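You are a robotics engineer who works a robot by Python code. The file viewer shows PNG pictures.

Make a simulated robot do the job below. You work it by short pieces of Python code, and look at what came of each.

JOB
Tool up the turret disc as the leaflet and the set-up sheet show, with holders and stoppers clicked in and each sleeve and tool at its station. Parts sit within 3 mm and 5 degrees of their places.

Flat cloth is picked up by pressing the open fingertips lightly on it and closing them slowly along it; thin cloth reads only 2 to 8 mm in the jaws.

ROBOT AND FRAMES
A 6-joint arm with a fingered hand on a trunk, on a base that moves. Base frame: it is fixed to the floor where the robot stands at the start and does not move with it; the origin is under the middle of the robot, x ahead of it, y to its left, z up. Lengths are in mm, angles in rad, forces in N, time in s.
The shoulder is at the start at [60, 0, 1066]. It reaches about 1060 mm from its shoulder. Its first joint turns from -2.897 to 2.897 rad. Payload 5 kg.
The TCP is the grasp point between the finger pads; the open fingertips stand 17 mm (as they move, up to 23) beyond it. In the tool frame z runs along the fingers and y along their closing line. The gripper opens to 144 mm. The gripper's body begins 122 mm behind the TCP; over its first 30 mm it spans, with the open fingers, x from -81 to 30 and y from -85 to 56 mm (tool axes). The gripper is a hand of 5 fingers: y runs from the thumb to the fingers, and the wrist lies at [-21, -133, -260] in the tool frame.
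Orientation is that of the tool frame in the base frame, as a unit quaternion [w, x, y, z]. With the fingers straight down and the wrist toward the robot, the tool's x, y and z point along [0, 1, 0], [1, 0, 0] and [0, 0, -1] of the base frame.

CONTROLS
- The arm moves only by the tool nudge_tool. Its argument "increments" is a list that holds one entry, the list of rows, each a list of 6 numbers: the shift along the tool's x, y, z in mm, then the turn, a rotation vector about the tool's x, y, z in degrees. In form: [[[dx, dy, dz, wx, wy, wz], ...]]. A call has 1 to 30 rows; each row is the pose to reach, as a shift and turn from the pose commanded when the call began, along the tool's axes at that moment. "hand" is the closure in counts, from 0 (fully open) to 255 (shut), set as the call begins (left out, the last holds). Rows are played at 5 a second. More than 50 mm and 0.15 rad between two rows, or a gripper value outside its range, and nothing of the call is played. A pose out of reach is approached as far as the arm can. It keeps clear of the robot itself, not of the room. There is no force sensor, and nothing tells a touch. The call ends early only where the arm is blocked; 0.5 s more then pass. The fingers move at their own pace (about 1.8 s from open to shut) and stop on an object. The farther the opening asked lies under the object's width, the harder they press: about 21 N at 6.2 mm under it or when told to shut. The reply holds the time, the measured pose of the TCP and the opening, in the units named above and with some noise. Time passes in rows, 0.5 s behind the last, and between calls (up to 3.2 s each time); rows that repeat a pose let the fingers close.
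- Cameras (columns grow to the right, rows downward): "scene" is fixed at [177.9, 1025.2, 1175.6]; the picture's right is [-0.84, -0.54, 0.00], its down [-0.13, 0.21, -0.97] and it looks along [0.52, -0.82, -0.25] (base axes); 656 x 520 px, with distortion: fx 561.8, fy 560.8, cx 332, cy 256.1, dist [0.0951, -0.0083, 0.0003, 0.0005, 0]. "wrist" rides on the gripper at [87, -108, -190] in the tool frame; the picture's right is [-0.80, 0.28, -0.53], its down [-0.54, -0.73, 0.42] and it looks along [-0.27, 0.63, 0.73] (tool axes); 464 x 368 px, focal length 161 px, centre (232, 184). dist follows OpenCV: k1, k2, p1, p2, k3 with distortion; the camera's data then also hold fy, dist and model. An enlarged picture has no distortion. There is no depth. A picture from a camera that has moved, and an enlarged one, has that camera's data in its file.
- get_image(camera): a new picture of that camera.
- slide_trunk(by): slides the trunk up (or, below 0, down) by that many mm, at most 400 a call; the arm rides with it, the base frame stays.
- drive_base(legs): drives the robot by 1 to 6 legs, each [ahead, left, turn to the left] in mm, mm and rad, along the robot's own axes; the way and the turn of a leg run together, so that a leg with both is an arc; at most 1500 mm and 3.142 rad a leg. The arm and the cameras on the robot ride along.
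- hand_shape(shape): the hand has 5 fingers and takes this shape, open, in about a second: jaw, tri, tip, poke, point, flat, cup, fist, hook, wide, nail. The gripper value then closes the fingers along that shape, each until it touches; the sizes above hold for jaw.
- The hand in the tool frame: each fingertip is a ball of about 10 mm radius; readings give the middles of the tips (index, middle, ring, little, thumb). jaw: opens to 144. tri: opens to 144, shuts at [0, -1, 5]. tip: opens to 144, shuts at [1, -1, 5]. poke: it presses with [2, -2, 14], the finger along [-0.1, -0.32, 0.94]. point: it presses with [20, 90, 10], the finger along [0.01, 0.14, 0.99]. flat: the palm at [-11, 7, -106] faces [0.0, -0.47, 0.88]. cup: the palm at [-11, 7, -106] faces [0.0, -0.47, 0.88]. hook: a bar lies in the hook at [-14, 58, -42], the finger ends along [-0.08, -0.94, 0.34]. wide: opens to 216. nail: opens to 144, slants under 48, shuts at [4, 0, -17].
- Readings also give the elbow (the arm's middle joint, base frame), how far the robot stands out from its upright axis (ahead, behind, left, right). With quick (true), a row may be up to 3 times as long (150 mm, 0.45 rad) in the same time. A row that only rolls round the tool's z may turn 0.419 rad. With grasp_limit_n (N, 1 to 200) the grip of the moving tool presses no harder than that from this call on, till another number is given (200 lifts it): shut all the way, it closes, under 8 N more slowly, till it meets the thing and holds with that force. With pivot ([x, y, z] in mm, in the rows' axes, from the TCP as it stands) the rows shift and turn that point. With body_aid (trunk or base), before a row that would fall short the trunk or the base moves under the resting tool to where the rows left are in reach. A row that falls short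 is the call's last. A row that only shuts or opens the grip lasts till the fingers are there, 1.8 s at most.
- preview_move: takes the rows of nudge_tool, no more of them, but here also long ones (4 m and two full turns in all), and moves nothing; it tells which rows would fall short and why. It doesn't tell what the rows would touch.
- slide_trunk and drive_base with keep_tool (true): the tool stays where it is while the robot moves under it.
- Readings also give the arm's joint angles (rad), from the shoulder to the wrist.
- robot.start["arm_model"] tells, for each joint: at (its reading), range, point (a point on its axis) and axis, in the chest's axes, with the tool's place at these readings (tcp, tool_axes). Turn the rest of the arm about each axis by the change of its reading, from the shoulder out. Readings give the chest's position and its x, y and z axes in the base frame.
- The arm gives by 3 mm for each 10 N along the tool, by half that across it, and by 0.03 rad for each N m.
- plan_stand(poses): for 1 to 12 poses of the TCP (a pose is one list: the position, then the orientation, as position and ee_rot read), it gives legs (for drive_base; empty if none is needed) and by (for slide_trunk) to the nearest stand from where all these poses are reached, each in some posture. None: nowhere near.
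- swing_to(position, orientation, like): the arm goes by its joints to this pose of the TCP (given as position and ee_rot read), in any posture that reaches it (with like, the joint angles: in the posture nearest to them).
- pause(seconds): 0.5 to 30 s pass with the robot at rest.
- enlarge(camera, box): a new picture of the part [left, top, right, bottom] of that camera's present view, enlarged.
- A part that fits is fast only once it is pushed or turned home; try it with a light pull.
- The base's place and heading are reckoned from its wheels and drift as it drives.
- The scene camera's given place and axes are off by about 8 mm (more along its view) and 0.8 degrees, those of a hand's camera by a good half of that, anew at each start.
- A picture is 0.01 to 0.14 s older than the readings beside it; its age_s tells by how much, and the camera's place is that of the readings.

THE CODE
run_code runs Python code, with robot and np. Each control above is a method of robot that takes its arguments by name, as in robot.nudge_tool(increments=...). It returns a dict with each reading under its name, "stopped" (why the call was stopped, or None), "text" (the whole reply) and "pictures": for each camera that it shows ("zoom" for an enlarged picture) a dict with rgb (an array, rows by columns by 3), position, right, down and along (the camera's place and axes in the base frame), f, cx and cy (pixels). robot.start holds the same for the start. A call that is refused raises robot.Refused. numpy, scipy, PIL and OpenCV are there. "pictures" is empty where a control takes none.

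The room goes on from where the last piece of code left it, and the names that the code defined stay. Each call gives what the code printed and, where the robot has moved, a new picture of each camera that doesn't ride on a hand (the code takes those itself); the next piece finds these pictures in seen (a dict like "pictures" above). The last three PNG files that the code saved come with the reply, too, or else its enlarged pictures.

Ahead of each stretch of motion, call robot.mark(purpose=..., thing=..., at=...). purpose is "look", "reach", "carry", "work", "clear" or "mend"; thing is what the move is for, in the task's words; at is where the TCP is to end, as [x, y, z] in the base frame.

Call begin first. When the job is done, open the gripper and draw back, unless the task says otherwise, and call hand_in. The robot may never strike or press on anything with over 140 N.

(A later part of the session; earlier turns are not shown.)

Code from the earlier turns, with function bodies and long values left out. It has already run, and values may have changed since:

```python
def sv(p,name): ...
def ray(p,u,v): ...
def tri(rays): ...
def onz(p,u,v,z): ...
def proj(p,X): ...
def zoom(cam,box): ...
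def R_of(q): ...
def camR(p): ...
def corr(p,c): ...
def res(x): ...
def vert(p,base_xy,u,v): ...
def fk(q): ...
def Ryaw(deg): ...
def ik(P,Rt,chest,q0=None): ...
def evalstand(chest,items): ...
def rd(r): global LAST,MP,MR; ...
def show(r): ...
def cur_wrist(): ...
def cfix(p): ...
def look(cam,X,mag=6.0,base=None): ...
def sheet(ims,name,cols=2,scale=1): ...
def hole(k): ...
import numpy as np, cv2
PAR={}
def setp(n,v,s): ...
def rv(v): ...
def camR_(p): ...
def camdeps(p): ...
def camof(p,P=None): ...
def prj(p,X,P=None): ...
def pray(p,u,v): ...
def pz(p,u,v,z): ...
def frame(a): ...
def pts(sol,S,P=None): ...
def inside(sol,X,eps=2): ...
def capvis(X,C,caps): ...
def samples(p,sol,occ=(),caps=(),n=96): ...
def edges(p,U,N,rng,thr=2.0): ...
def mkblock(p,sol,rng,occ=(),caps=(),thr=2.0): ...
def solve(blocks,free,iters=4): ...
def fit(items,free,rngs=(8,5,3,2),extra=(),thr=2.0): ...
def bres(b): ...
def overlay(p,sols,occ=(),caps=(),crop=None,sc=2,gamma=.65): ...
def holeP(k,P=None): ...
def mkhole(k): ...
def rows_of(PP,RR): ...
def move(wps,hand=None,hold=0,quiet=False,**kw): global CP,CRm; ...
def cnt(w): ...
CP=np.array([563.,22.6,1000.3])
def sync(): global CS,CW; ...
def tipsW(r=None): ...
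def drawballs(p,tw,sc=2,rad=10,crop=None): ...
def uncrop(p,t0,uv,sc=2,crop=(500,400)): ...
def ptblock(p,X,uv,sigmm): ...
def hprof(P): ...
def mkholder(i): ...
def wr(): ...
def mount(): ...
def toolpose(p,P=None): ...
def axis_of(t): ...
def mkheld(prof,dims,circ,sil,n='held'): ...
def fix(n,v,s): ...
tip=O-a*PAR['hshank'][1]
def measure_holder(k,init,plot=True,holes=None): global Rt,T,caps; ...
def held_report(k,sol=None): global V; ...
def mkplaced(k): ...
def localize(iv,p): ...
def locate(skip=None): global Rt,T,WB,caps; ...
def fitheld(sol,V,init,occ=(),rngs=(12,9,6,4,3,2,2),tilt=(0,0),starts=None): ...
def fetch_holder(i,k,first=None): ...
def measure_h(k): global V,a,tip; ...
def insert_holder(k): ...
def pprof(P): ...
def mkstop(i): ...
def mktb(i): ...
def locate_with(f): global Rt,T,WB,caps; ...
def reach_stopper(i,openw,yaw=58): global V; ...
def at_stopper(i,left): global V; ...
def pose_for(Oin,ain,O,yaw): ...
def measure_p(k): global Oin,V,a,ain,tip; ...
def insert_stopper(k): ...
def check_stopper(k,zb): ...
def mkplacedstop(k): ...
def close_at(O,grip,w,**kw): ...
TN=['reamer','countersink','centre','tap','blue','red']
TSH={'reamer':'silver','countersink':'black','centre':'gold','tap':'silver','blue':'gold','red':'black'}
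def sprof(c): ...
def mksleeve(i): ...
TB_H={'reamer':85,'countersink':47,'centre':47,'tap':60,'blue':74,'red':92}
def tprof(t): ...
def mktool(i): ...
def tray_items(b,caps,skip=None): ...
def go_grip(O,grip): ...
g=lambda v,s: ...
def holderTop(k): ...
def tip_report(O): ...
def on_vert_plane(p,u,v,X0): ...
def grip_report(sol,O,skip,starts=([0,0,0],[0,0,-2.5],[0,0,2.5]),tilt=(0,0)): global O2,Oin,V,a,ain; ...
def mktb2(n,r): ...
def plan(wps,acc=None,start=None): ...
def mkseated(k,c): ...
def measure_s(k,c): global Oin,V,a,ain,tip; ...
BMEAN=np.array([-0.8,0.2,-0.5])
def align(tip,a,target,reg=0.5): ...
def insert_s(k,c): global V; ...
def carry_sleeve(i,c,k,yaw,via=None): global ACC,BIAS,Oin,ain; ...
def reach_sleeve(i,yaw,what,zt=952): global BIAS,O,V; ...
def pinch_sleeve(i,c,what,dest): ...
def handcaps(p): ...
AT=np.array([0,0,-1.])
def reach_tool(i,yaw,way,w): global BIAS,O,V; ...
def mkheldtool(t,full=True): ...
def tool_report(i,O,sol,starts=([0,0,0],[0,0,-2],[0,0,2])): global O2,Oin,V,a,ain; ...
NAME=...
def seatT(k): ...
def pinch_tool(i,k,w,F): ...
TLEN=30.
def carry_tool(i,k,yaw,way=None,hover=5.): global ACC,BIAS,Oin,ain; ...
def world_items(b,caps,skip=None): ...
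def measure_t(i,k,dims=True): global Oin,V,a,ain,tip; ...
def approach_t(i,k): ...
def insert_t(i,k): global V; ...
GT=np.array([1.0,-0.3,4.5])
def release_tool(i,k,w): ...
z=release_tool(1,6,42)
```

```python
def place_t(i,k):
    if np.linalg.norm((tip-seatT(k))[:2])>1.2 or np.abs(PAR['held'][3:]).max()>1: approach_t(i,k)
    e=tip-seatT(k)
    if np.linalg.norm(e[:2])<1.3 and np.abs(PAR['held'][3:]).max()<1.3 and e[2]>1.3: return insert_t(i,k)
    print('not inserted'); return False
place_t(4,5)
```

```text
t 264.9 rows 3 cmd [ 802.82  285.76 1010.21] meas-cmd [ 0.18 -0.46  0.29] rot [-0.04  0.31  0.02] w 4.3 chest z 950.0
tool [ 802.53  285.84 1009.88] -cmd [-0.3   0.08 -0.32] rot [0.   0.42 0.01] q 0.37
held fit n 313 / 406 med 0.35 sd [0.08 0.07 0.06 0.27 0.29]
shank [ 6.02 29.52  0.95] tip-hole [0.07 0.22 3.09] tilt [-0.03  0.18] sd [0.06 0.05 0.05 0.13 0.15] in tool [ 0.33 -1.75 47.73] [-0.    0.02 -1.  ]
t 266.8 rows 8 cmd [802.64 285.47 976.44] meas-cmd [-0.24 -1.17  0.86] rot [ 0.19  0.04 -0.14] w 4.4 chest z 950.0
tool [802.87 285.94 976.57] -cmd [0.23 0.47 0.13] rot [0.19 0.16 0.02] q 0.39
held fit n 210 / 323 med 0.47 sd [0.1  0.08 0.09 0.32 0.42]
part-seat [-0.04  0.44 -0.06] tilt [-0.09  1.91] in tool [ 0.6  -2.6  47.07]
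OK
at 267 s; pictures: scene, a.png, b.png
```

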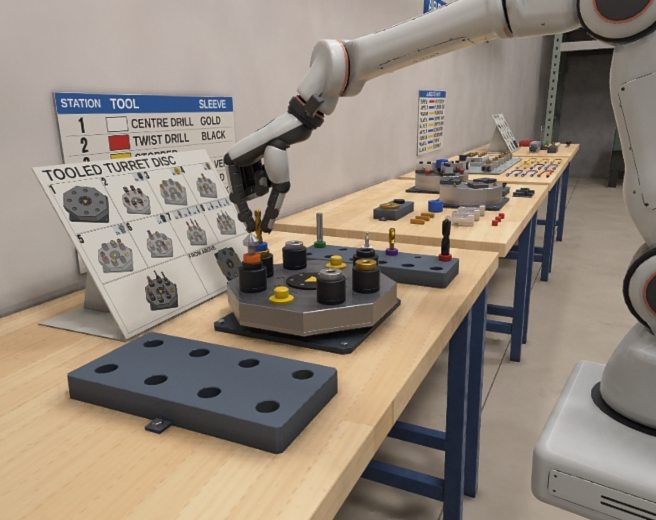

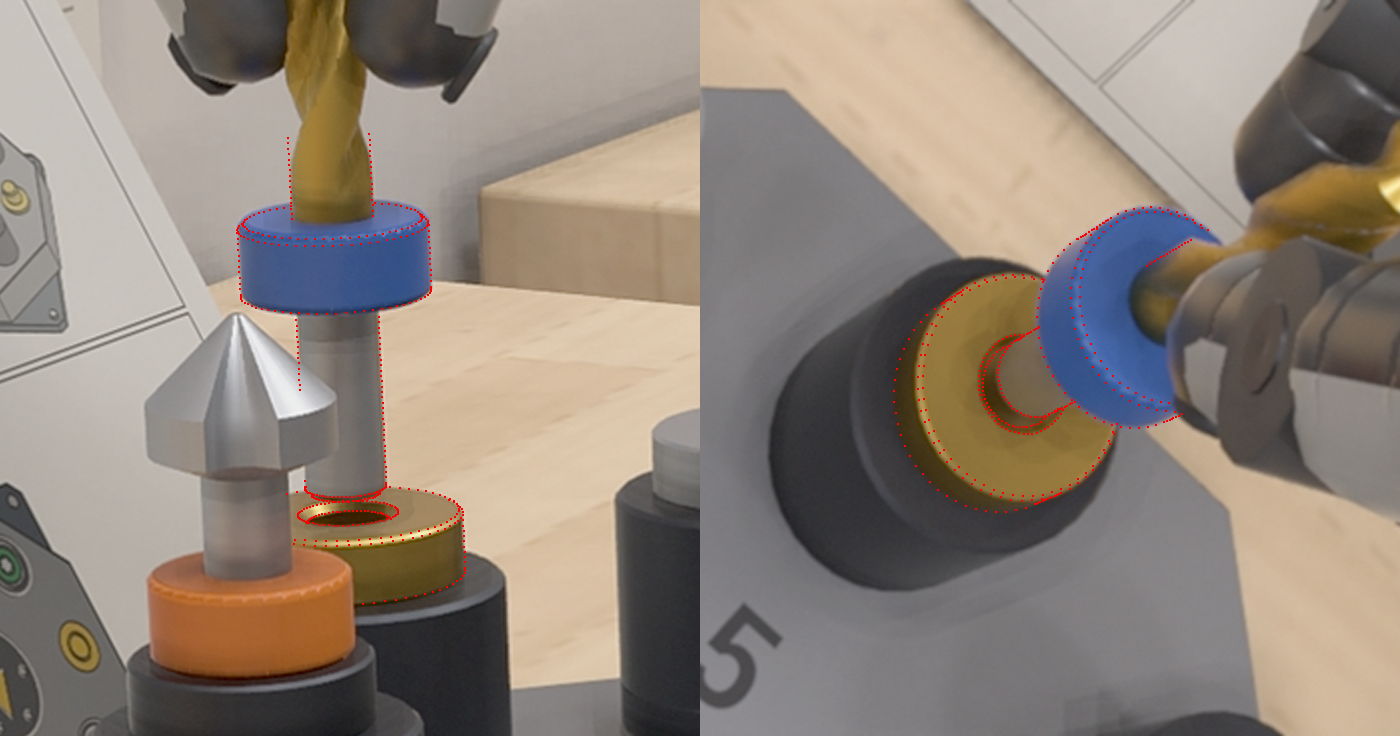

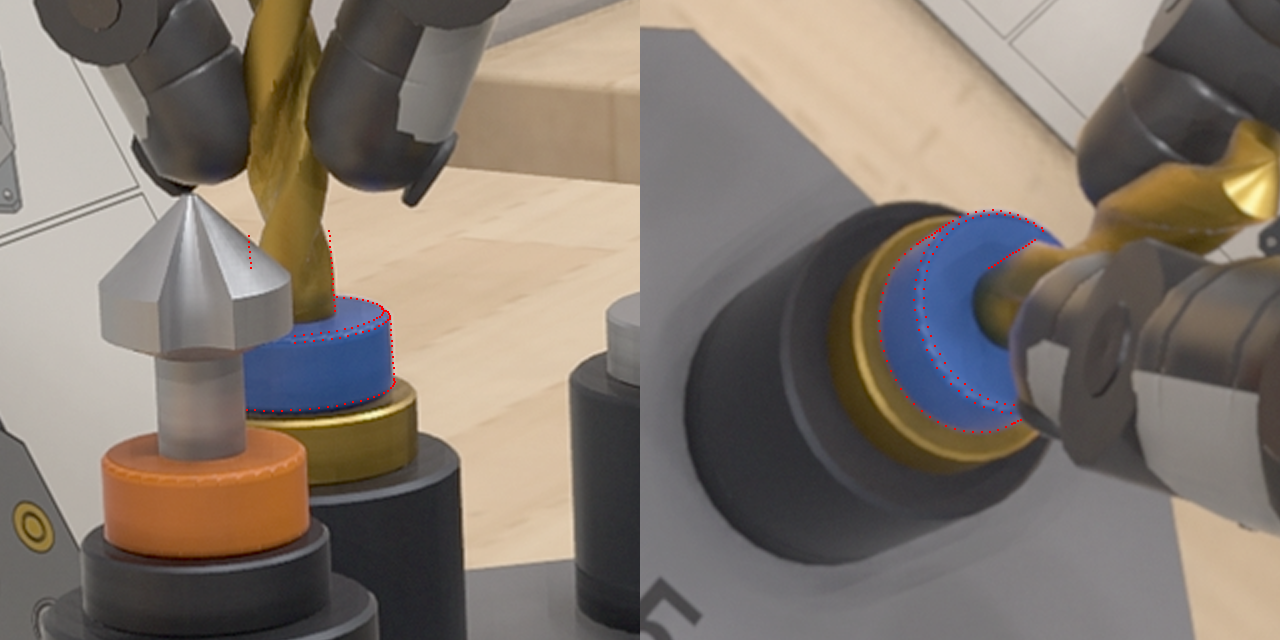

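```python
import inspect
print(GT,AT,BMEAN,TLEN)
s=robot.get_image(camera='scene')['pictures']['scene']; w=robot.get_image(camera='wrist')['pictures']['wrist']
v1=look('scene',np.array([700,273,950.]),mag=3.5); v2=look('scene',np.array([740,-60,890.]),mag=3.5)
sheet([v1,v2],'a.png'); sheet([s,w],'b.png')
```

```text
[ 1.  -0.3  4.5] [ 0.  0. -1.] [-0.8  0.2 -0.5] 30.0
at 267 s; pictures: a.png, b.png
```

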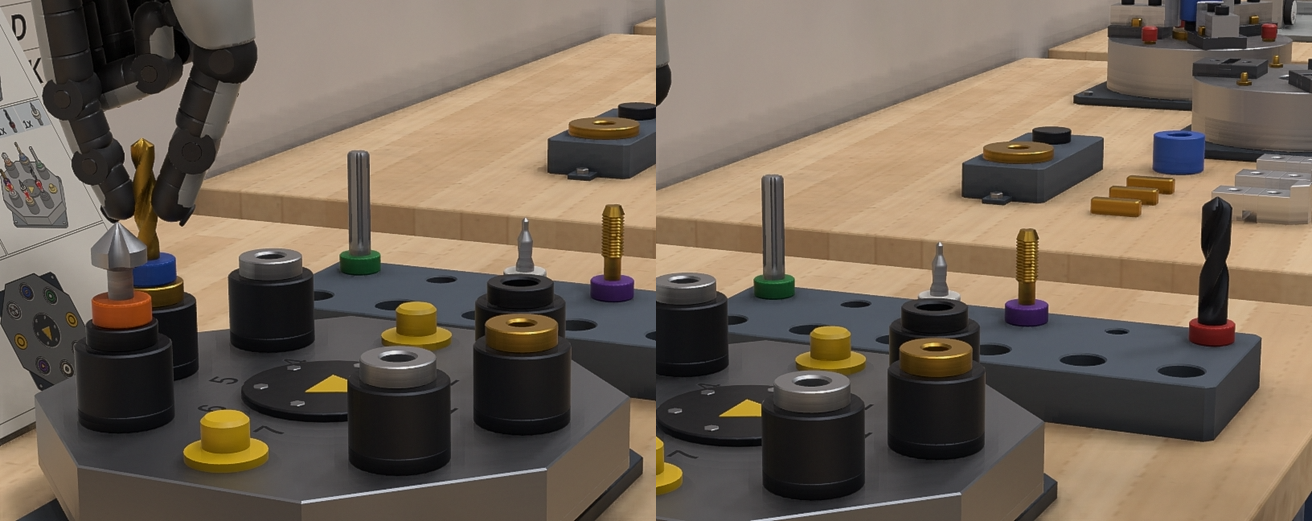

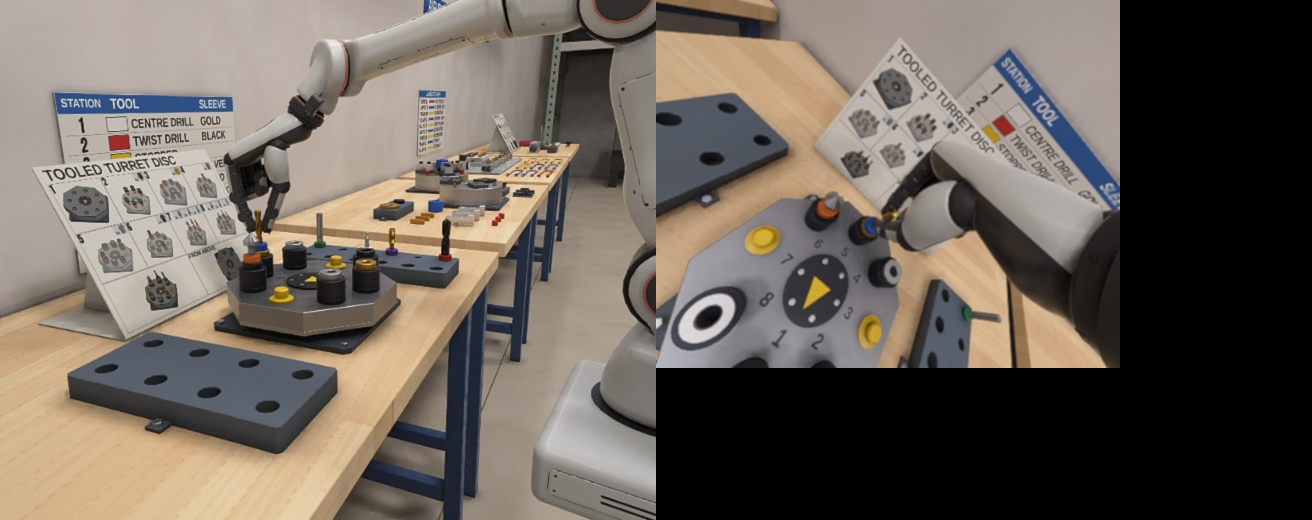

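```python
z=release_tool(4,5,32)
reach_tool(0,-40,lambda Rp:[(np.r_[CP[:2],z+12],None,110,14),(np.r_[PAR['tl0']+[-10,75],1005],Rp,230,30)],32)
```

```text
w 32.5
t 273.3 rows 19 cmd [891.   -42.26 918.33] meas-cmd [ 0.6  -1.14  1.17] rot [-0.35  0.21  0.05] w 32.5 chest z 949.3
tool [892.85 -42.57 919.36] -cmd [ 1.85 -0.31  1.03] rot [-0.34 -0.07  0.21] q 0.44
O in tool [-0.05 -2.97 67.02]
t 274.4 rows 3 cmd [889.15 -41.91 907.91] meas-cmd [-0.55  0.91  1.49] rot [-0.35  0.21  0.16] w 32.5 chest z 949.3
[[-0.2, 27.4, 5.9], [-12.1, -5.0, -67.2], [-34.9, -10.5, -79.1], [-50.9, -12.6, -88.2], [0.4, -27.8, 4.5]]
tool [890.   -41.03 908.49] -cmd [0.86 0.88 0.57] rot [-0.31 -0.03  0.25] q 0.45
h 50.4 r 26.9; h 51.5 r 28.3; O in tool [ 0.55  0.3  56.16]
at 274 s; pictures: scene, a.png
```

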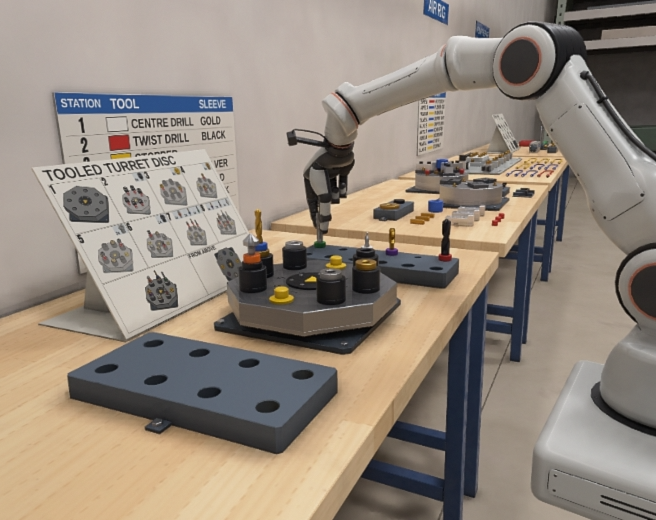

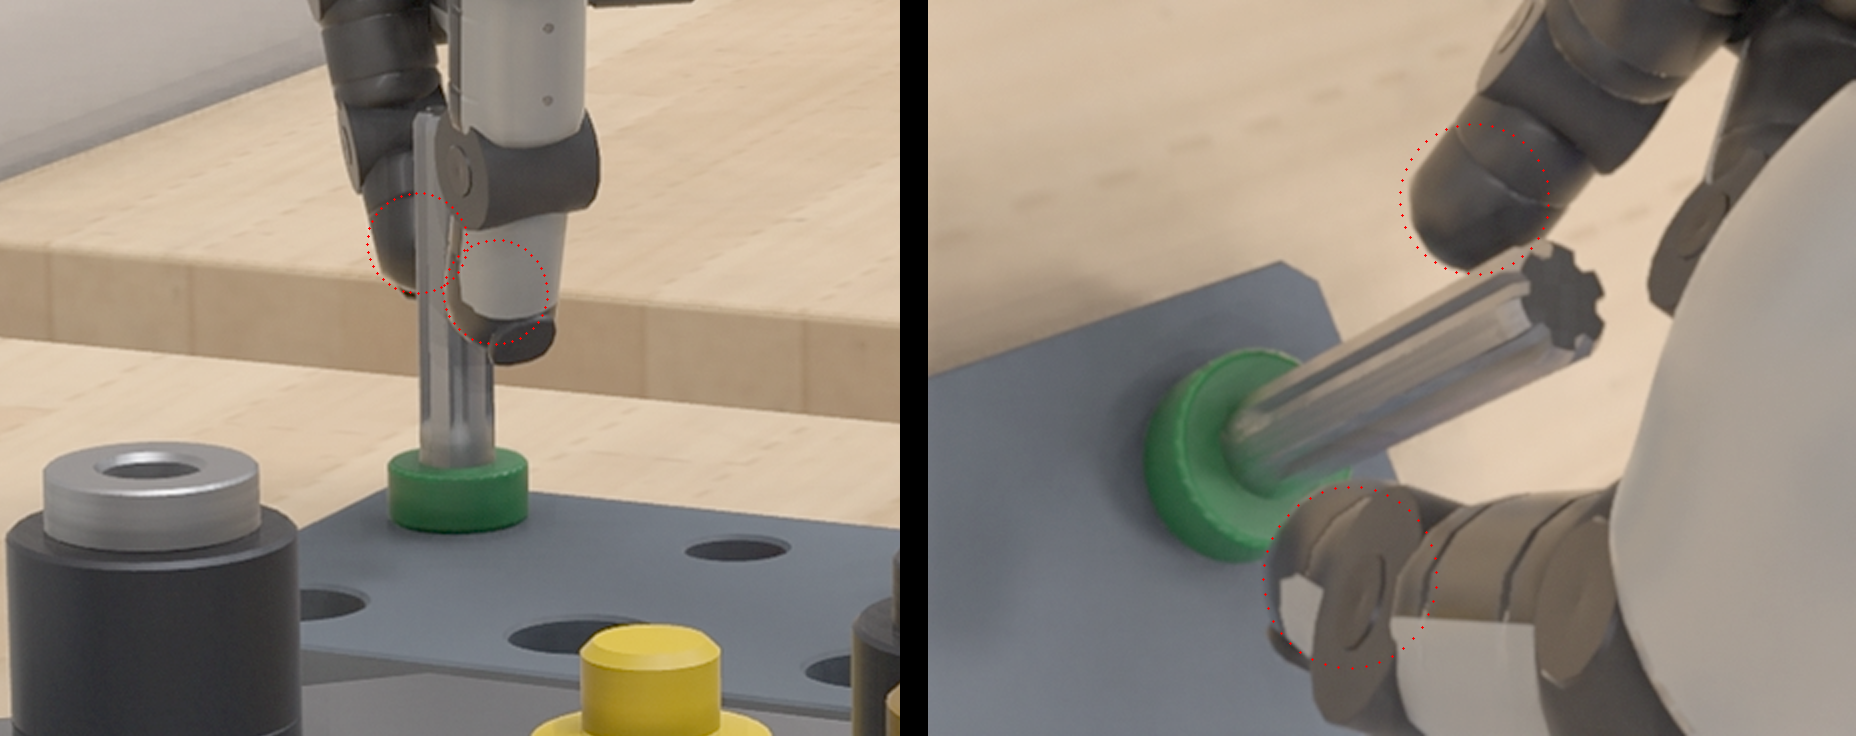

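```python
pinch_tool(0,4,0,14)
```

```text
t 276.1 rows 1 cmd [889.15 -41.91 907.91] meas-cmd [-0.75  0.81  1.49] rot [-0.35  0.21  0.16] w 9.1 chest z 949.3
t 276.1 stop None pos [888.4, -41.1, 909.4] rot [0.002, 0.906, 0.424, -0.003] w 9.1 tips [0.1, 15.7, 6.2] [-11.9, -4.9, -75.0] [-0.1, -13.7, 4.0] q [0.29, 0.55, 0.0, 1.264, -0.593, 0.88, 0.365] chest [113.7, 208.1, 949.3]
tool [889.55 -41.19 908.72] -cmd [0.41 0.71 0.8 ] rot [-0.29  0.02  0.22] q 0.46
held fit n 470 / 609 med 0.34 sd [0.06 0.1  0.08 0.24 0.09]
O [891.49 -42.15 851.86] moved [ 0.88 -1.05 -0.47] tilt [-0.3   0.67] in tool [ 0.74  1.93 56.86] [ 0.01  0.01 -1.  ]
h 50.8 r 13.4; h 52.7 r 16.1; 
t 277.2 rows 4 cmd [887.65 -41.13 927.91] meas-cmd [ 0.15 -1.07  0.79] rot [-0.3   0.11  0.16] w 9.1 chest z 949.3
t 277.2 stop None pos [887.8, -42.2, 928.7] rot [0.002, 0.906, 0.424, -0.002] w 9.1 tips [0.1, 15.7, 6.2] [-11.9, -3.0, -83.2] [-0.1, -13.7, 4.0] q [0.29, 0.541, 0.0, 1.229, -0.592, 0.929, 0.33] chest [113.7, 208.0, 949.3]
tool [889.31 -40.61 928.32] -cmd [1.66 0.52 0.41] rot [-0.38 -0.04  0.23] q 0.41
held fit n 460 / 620 med 0.43 sd [0.06 0.11 0.08 0.24 0.09]
O [890.88 -41.53 871.51] moved [ 0.27 -0.43 -0.32] tilt [-0.21  0.97] in tool [ 0.56  1.53 56.81] [ 0.01  0.02 -1.  ]
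h 50.8 r 13.4; h 52.6 r 16.1;
at 277 s; pictures: scene, a.png
```

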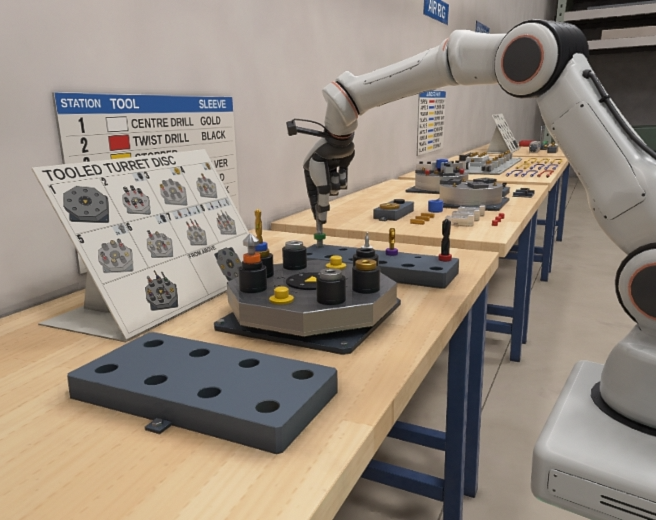

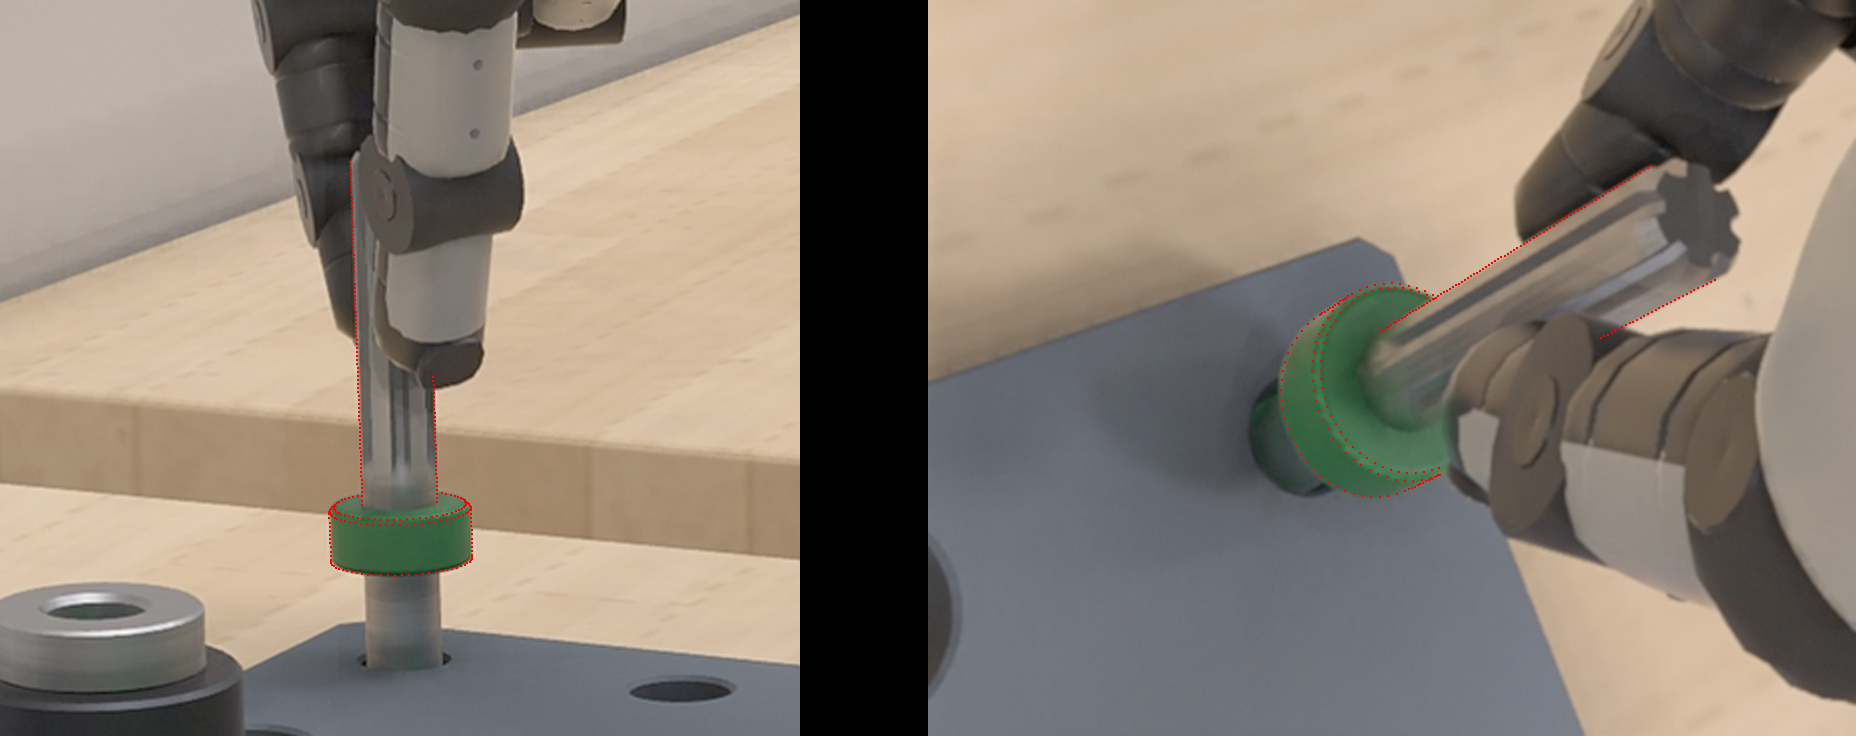

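```python
carry_tool(0,4,20); measure_t(0,4)
```

```text
t 281.1 rows 17 cmd [ 779.49  208.46 1021.82] meas-cmd [ 0.11  0.74 -0.32] rot [-0.35  0.1  -0.05] w 7.9 chest z 949.3
tool [ 779.75  209.91 1021.16] -cmd [ 0.26  1.45 -0.66] rot [-0.14  0.18 -0.05] q 0.36
held fit n 510 / 658 med 0.31 sd [0.07 0.06 0.06 0.08 0.11]
shank [ 7.47 30.09  0.95] tip-hole [-0.66  0.37  5.51] tilt [-0.77  0.89] sd [0.05 0.05 0.05 0.06 0.08] in tool [ 1.08  1.2  56.06] [ 0.01  0.02 -1.  ]
at 281 s; pictures: scene, a.png
```

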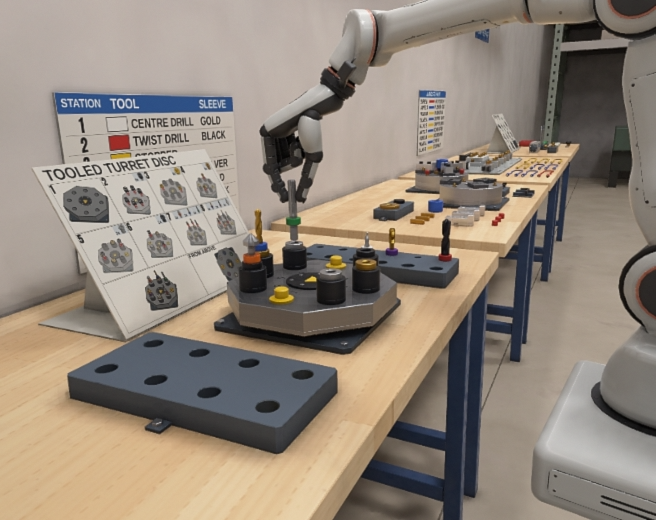

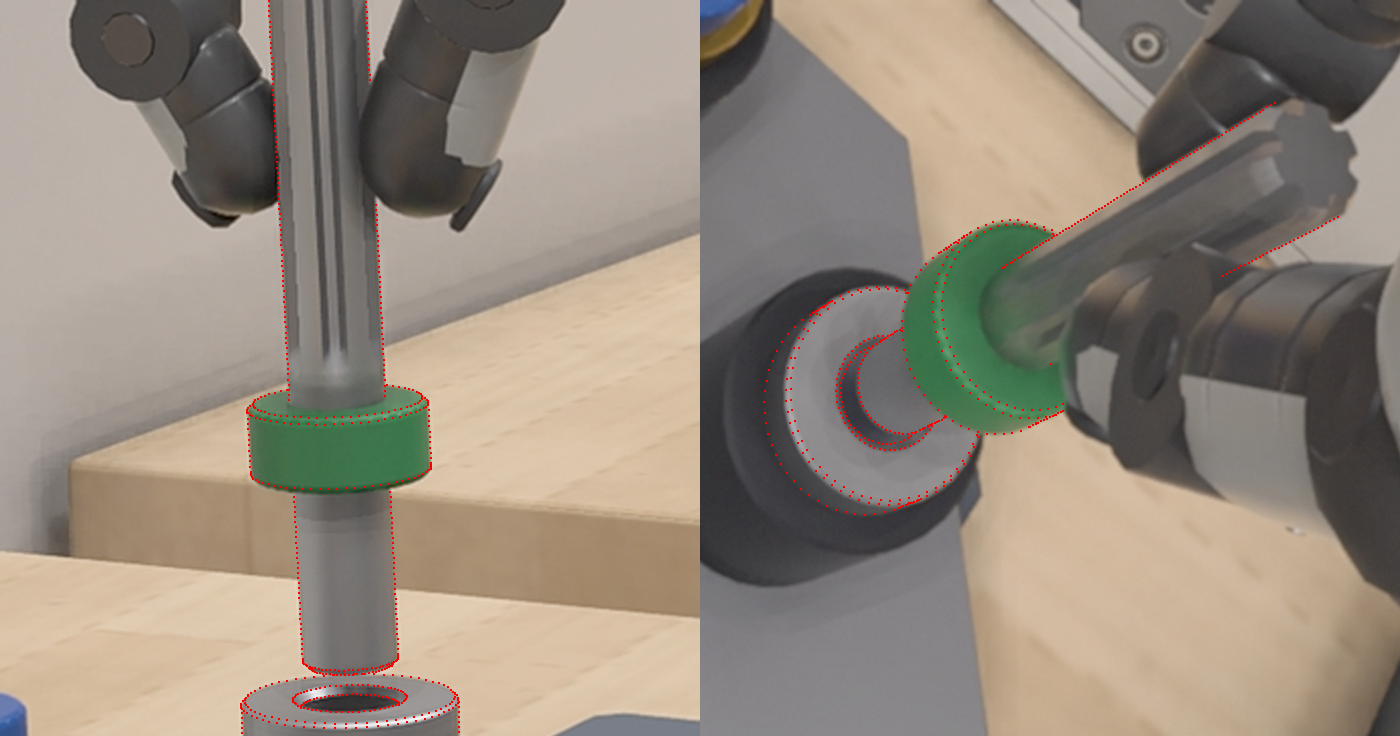

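```python
place_t(0,4)
```

```text
t 283.5 rows 10 cmd [779.08 207.25 984.94] meas-cmd [1.42 0.05 1.46] rot [-0.18  0.33 -0.05] w 7.9 chest z 949.3
tool [779.72 208.43 985.97] -cmd [0.64 1.19 1.03] rot [ 0.02  0.42 -0.03] q 0.40
held fit n 506 / 664 med 0.32 sd [0.07 0.06 0.05 0.08 0.11]
part-seat [ 0.34 -0.03  0.35] tilt [-0.09  0.24] in tool [ 0.88  1.06 56.14]
OK
at 283 s; pictures: scene, b.png
```

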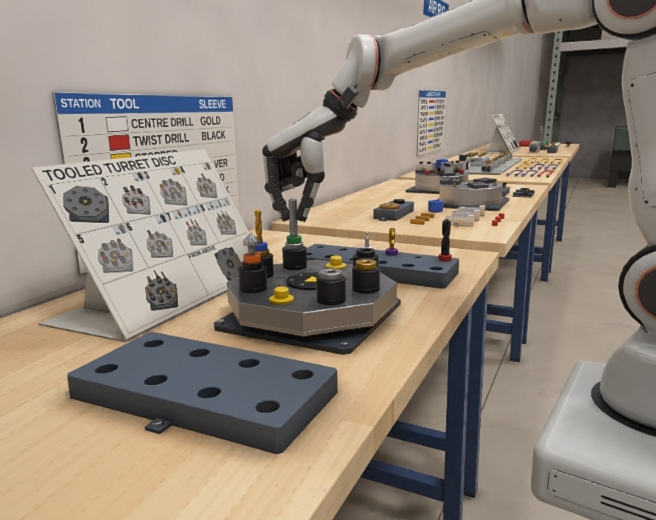

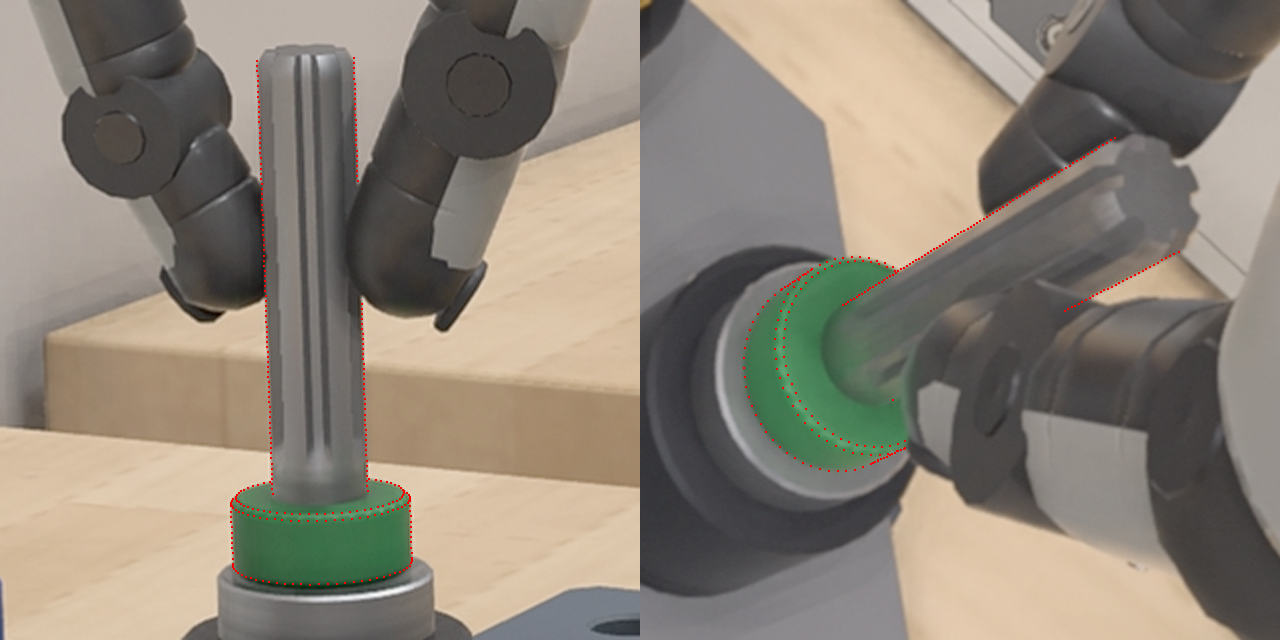

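```python
z=release_tool(0,4,32)
reach_tool(3,-40,lambda Rp:[(np.r_[CP[:2],z+12],None,110,14),(np.r_[PAR['tl3']+[18,75],995],Rp,230,30)],32)
```

```text
w 29.8
t 289.2 rows 18 cmd [712.07 -64.56 904.33] meas-cmd [-1.17  0.16  1.27] rot [ 0.05 -0.1  -0.1 ] w 29.1 chest z 949.4
tool [711.8  -63.62 904.79] -cmd [-0.27  0.94  0.46] rot [-0.28 -0.08 -0.09] q 0.38
O in tool [ 0.24 -0.44 52.46]
t 290.1 rows 3 cmd [711.71 -65.08 894.2 ] meas-cmd [-1.31  0.98  1.5 ] rot [ 0.   0.  -0.1] w 29.1 chest z 949.4
[[0.0, 26.2, 6.0], [-11.9, -4.8, -67.0], [-35.1, -10.2, -77.7], [-50.8, -12.2, -88.2], [0.0, -28.1, 4.9]]
tool [712.32 -64.07 895.42] -cmd [0.61 1.02 1.22] rot [-0.25 -0.03 -0.14] q 0.39
h 37.2 r 27.1; h 38.1 r 27.2; O in tool [ 0.23 -1.05 43.09]
at 290 s; pictures: scene, a.png
```

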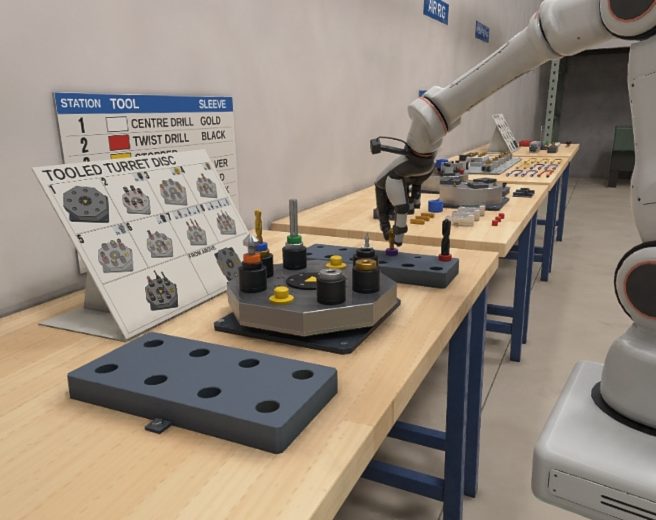

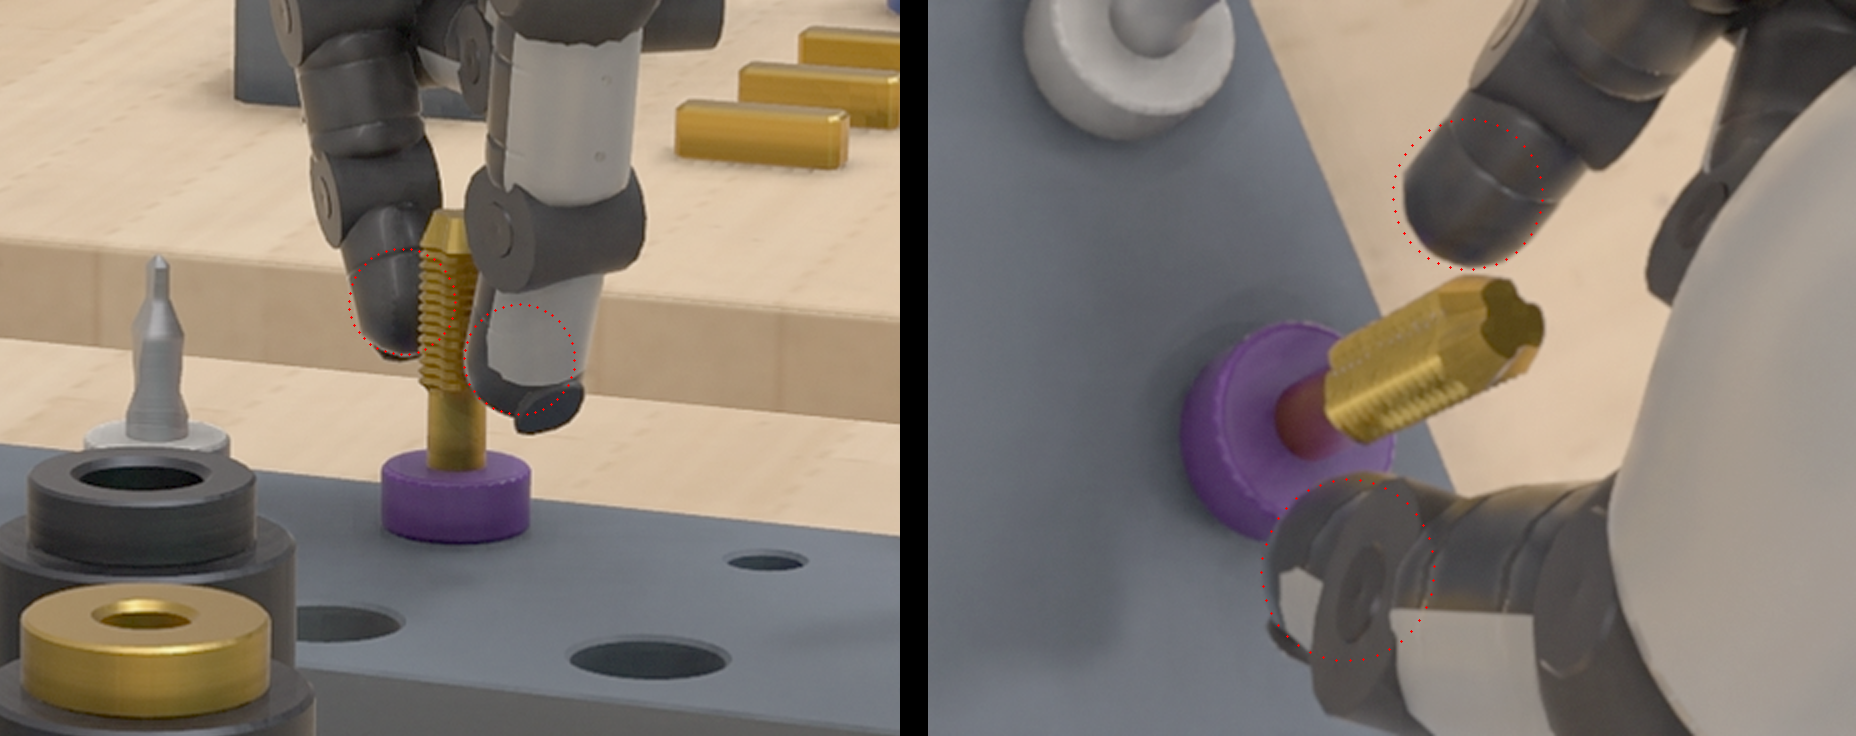

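```python
pinch_tool(3,8,0,14)
```

```text
t 291.6 rows 1 cmd [711.71 -65.08 894.2 ] meas-cmd [-1.11  0.08  0.5 ] rot [ 0.   0.  -0.1] w 7.2 chest z 949.4
t 291.6 stop None pos [710.6, -65.0, 894.7] rot [0.0, 0.907, 0.422, 0.0] w 7.2 tips [2.7, 12.0, 6.3] [-12.2, -4.4, -75.3] [0.1, -17.3, 3.9] q [0.447, 0.12, 0.0, 1.892, -0.464, 0.6, 0.321] chest [113.2, 207.7, 949.4]
tool [712.13 -64.5  894.93] -cmd [0.42 0.58 0.73] rot [-0.28 -0.07 -0.13] q 0.40
held fit n 262 / 377 med 0.42 sd [0.08 0.12 0.08 0.38 0.37]
O [711.98 -64.04 851.91] moved [ 0.29 -0.63 -0.42] tilt [-1.43 -1.19] in tool [ 0.38 -0.59 43.01] [ 0.   -0.03 -1.  ]
h 36.4 r 13.8; h 39.6 r 15.6; 
t 292.9 rows 4 cmd [712.21 -65.4  914.2 ] meas-cmd [ 0.79 -0.6   1.1 ] rot [ 0.   0.  -0.1] w 7.0 chest z 949.4
t 292.9 stop None pos [713.0, -66.0, 915.3] rot [0.0, 0.907, 0.422, 0.0] w 7.0 tips [2.7, 12.0, 6.3] [-11.9, -3.5, -82.9] [0.1, -17.3, 3.9] q [0.447, 0.105, 0.0, 1.859, -0.456, 0.654, 0.278] chest [113.2, 207.8, 949.4]
tool [713.43 -65.19 915.31] -cmd [1.22 0.21 1.11] rot [-0.27 -0.09 -0.11] q 0.38
held fit n 262 / 376 med 0.37 sd [0.08 0.12 0.08 0.37 0.34]
O [712.75 -64.36 872.29] moved [ 1.07 -0.96  0.46] tilt [-1.06 -0.29] in tool [ 0.31 -1.23 43.01] [ 0.01 -0.01 -1.  ]
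h 36.6 r 13.8; h 39.3 r 15.6;
at 293 s; pictures: scene, a.png
```

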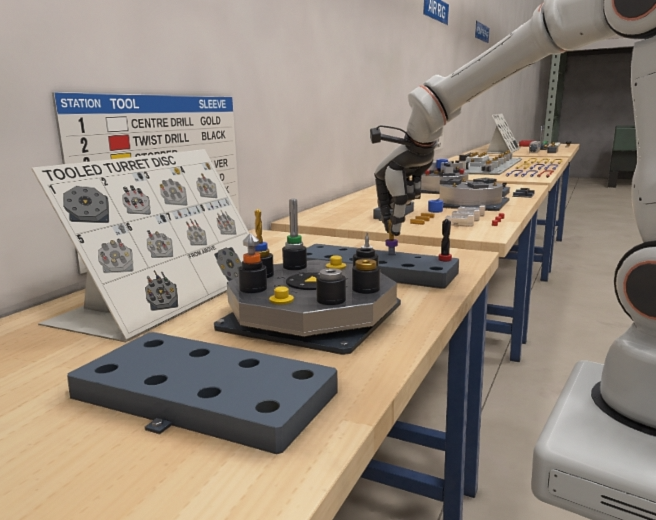

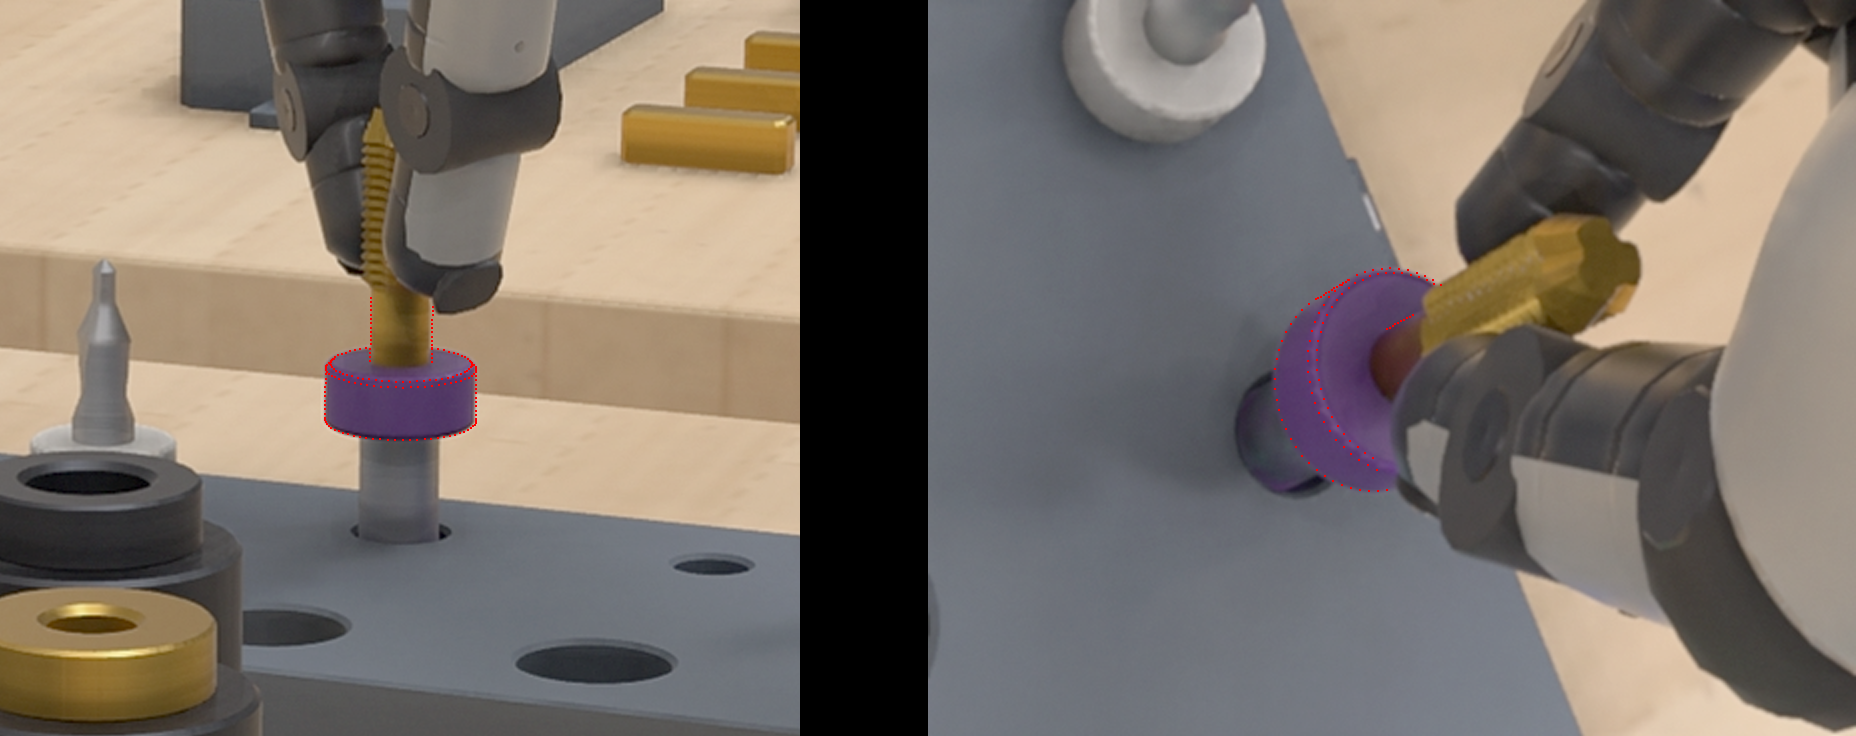

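```python
carry_tool(3,8,20); measure_t(3,8)
```

```text
t 297.7 rows 18 cmd [ 622.43  335.68 1008.02] meas-cmd [ 0.27 -2.78  0.78] rot [ 0.1   0.35 -0.21] w 6.4 chest z 950.5
tool [ 621.65  335.27 1008.81] -cmd [-0.78 -0.41  0.79] rot [ 0.07  0.3  -0.15] q 0.36
held fit n 287 / 398 med 0.43 sd [0.08 0.08 0.06 0.27 0.26]
shank [ 7.48 30.07  0.99] tip-hole [-1.58 -1.44  6.28] tilt [-0.76  2.24] sd [0.04 0.05 0.05 0.13 0.12] in tool [ 0.23 -2.02 42.99] [ 0.    0.04 -1.  ]
at 298 s; pictures: scene, a.png
```

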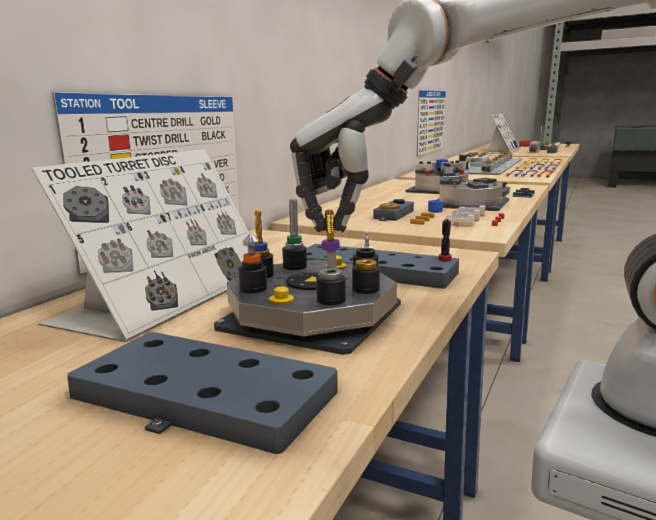

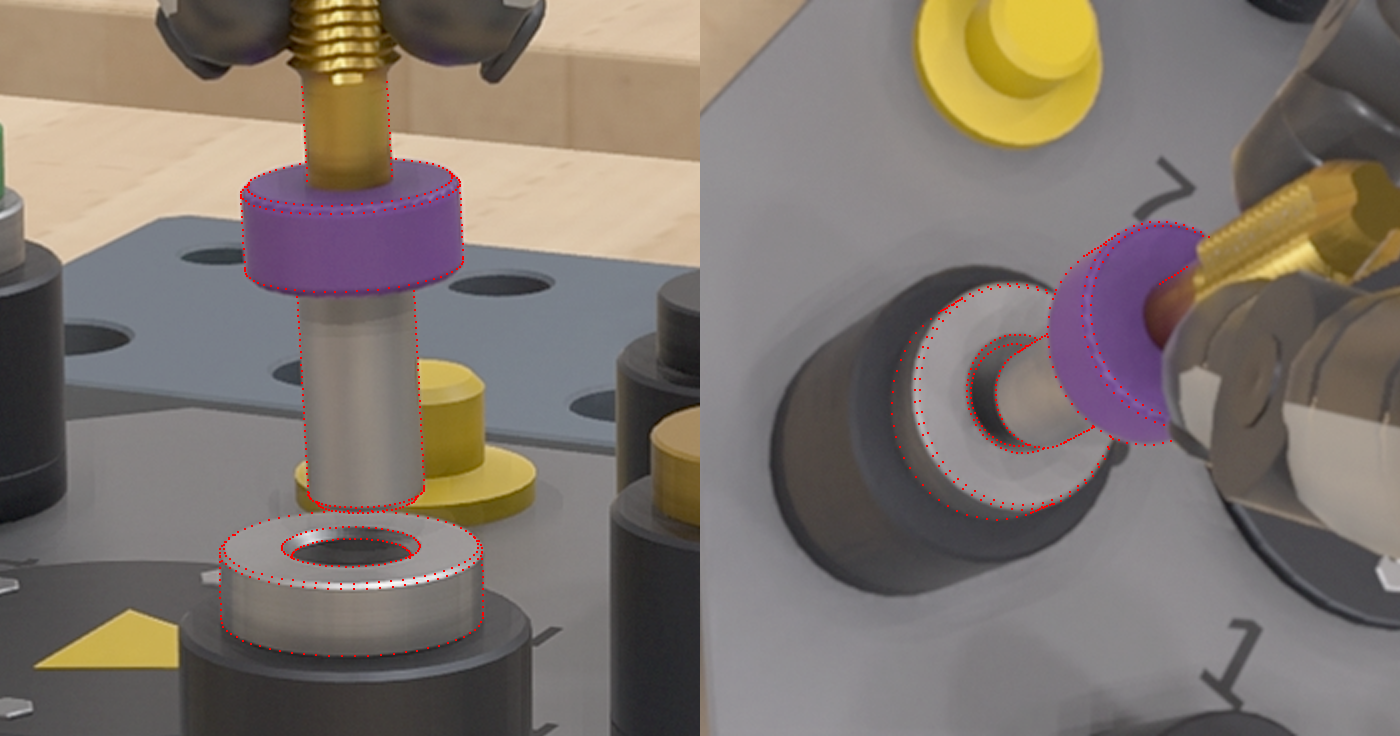

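```python
place_t(3,8)
```

```text
t 298.8 rows 4 cmd [ 621.17  335.85 1005.47] meas-cmd [ 0.33 -1.05 -0.17] rot [ 0.09  0.25 -0.05] w 6.4 chest z 950.5
tool [ 620.51  335.52 1005.57] -cmd [-0.66 -0.32  0.1 ] rot [-0.08  0.43 -0.13] q 0.37
held fit n 311 / 405 med 0.39 sd [0.08 0.08 0.06 0.27 0.25]
shank [ 7.48 30.07  0.99] tip-hole [-0.08 -0.49  3.08] tilt [-0.32  0.16] sd [0.04 0.05 0.04 0.12 0.11] in tool [ 0.26 -2.04 42.88] [ 0.    0.04 -1.  ]
t 300.7 rows 8 cmd [621.08 335.79 971.28] meas-cmd [ 0.62 -0.09  1.82] rot [-0.18  0.09 -0.21] w 6.4 chest z 950.5
tool [620.89 335.91 972.28] -cmd [-0.19  0.12  1.01] rot [-0.05  0.05 -0.14] q 0.36
held fit n 285 / 420 med 0.36 sd [0.08 0.08 0.06 0.28 0.28]
part-seat [0.2  0.12 0.17] tilt [-0.82  0.33] in tool [ 0.27 -2.65 42.53]
OK
at 301 s; pictures: scene, a.png, b.png
```

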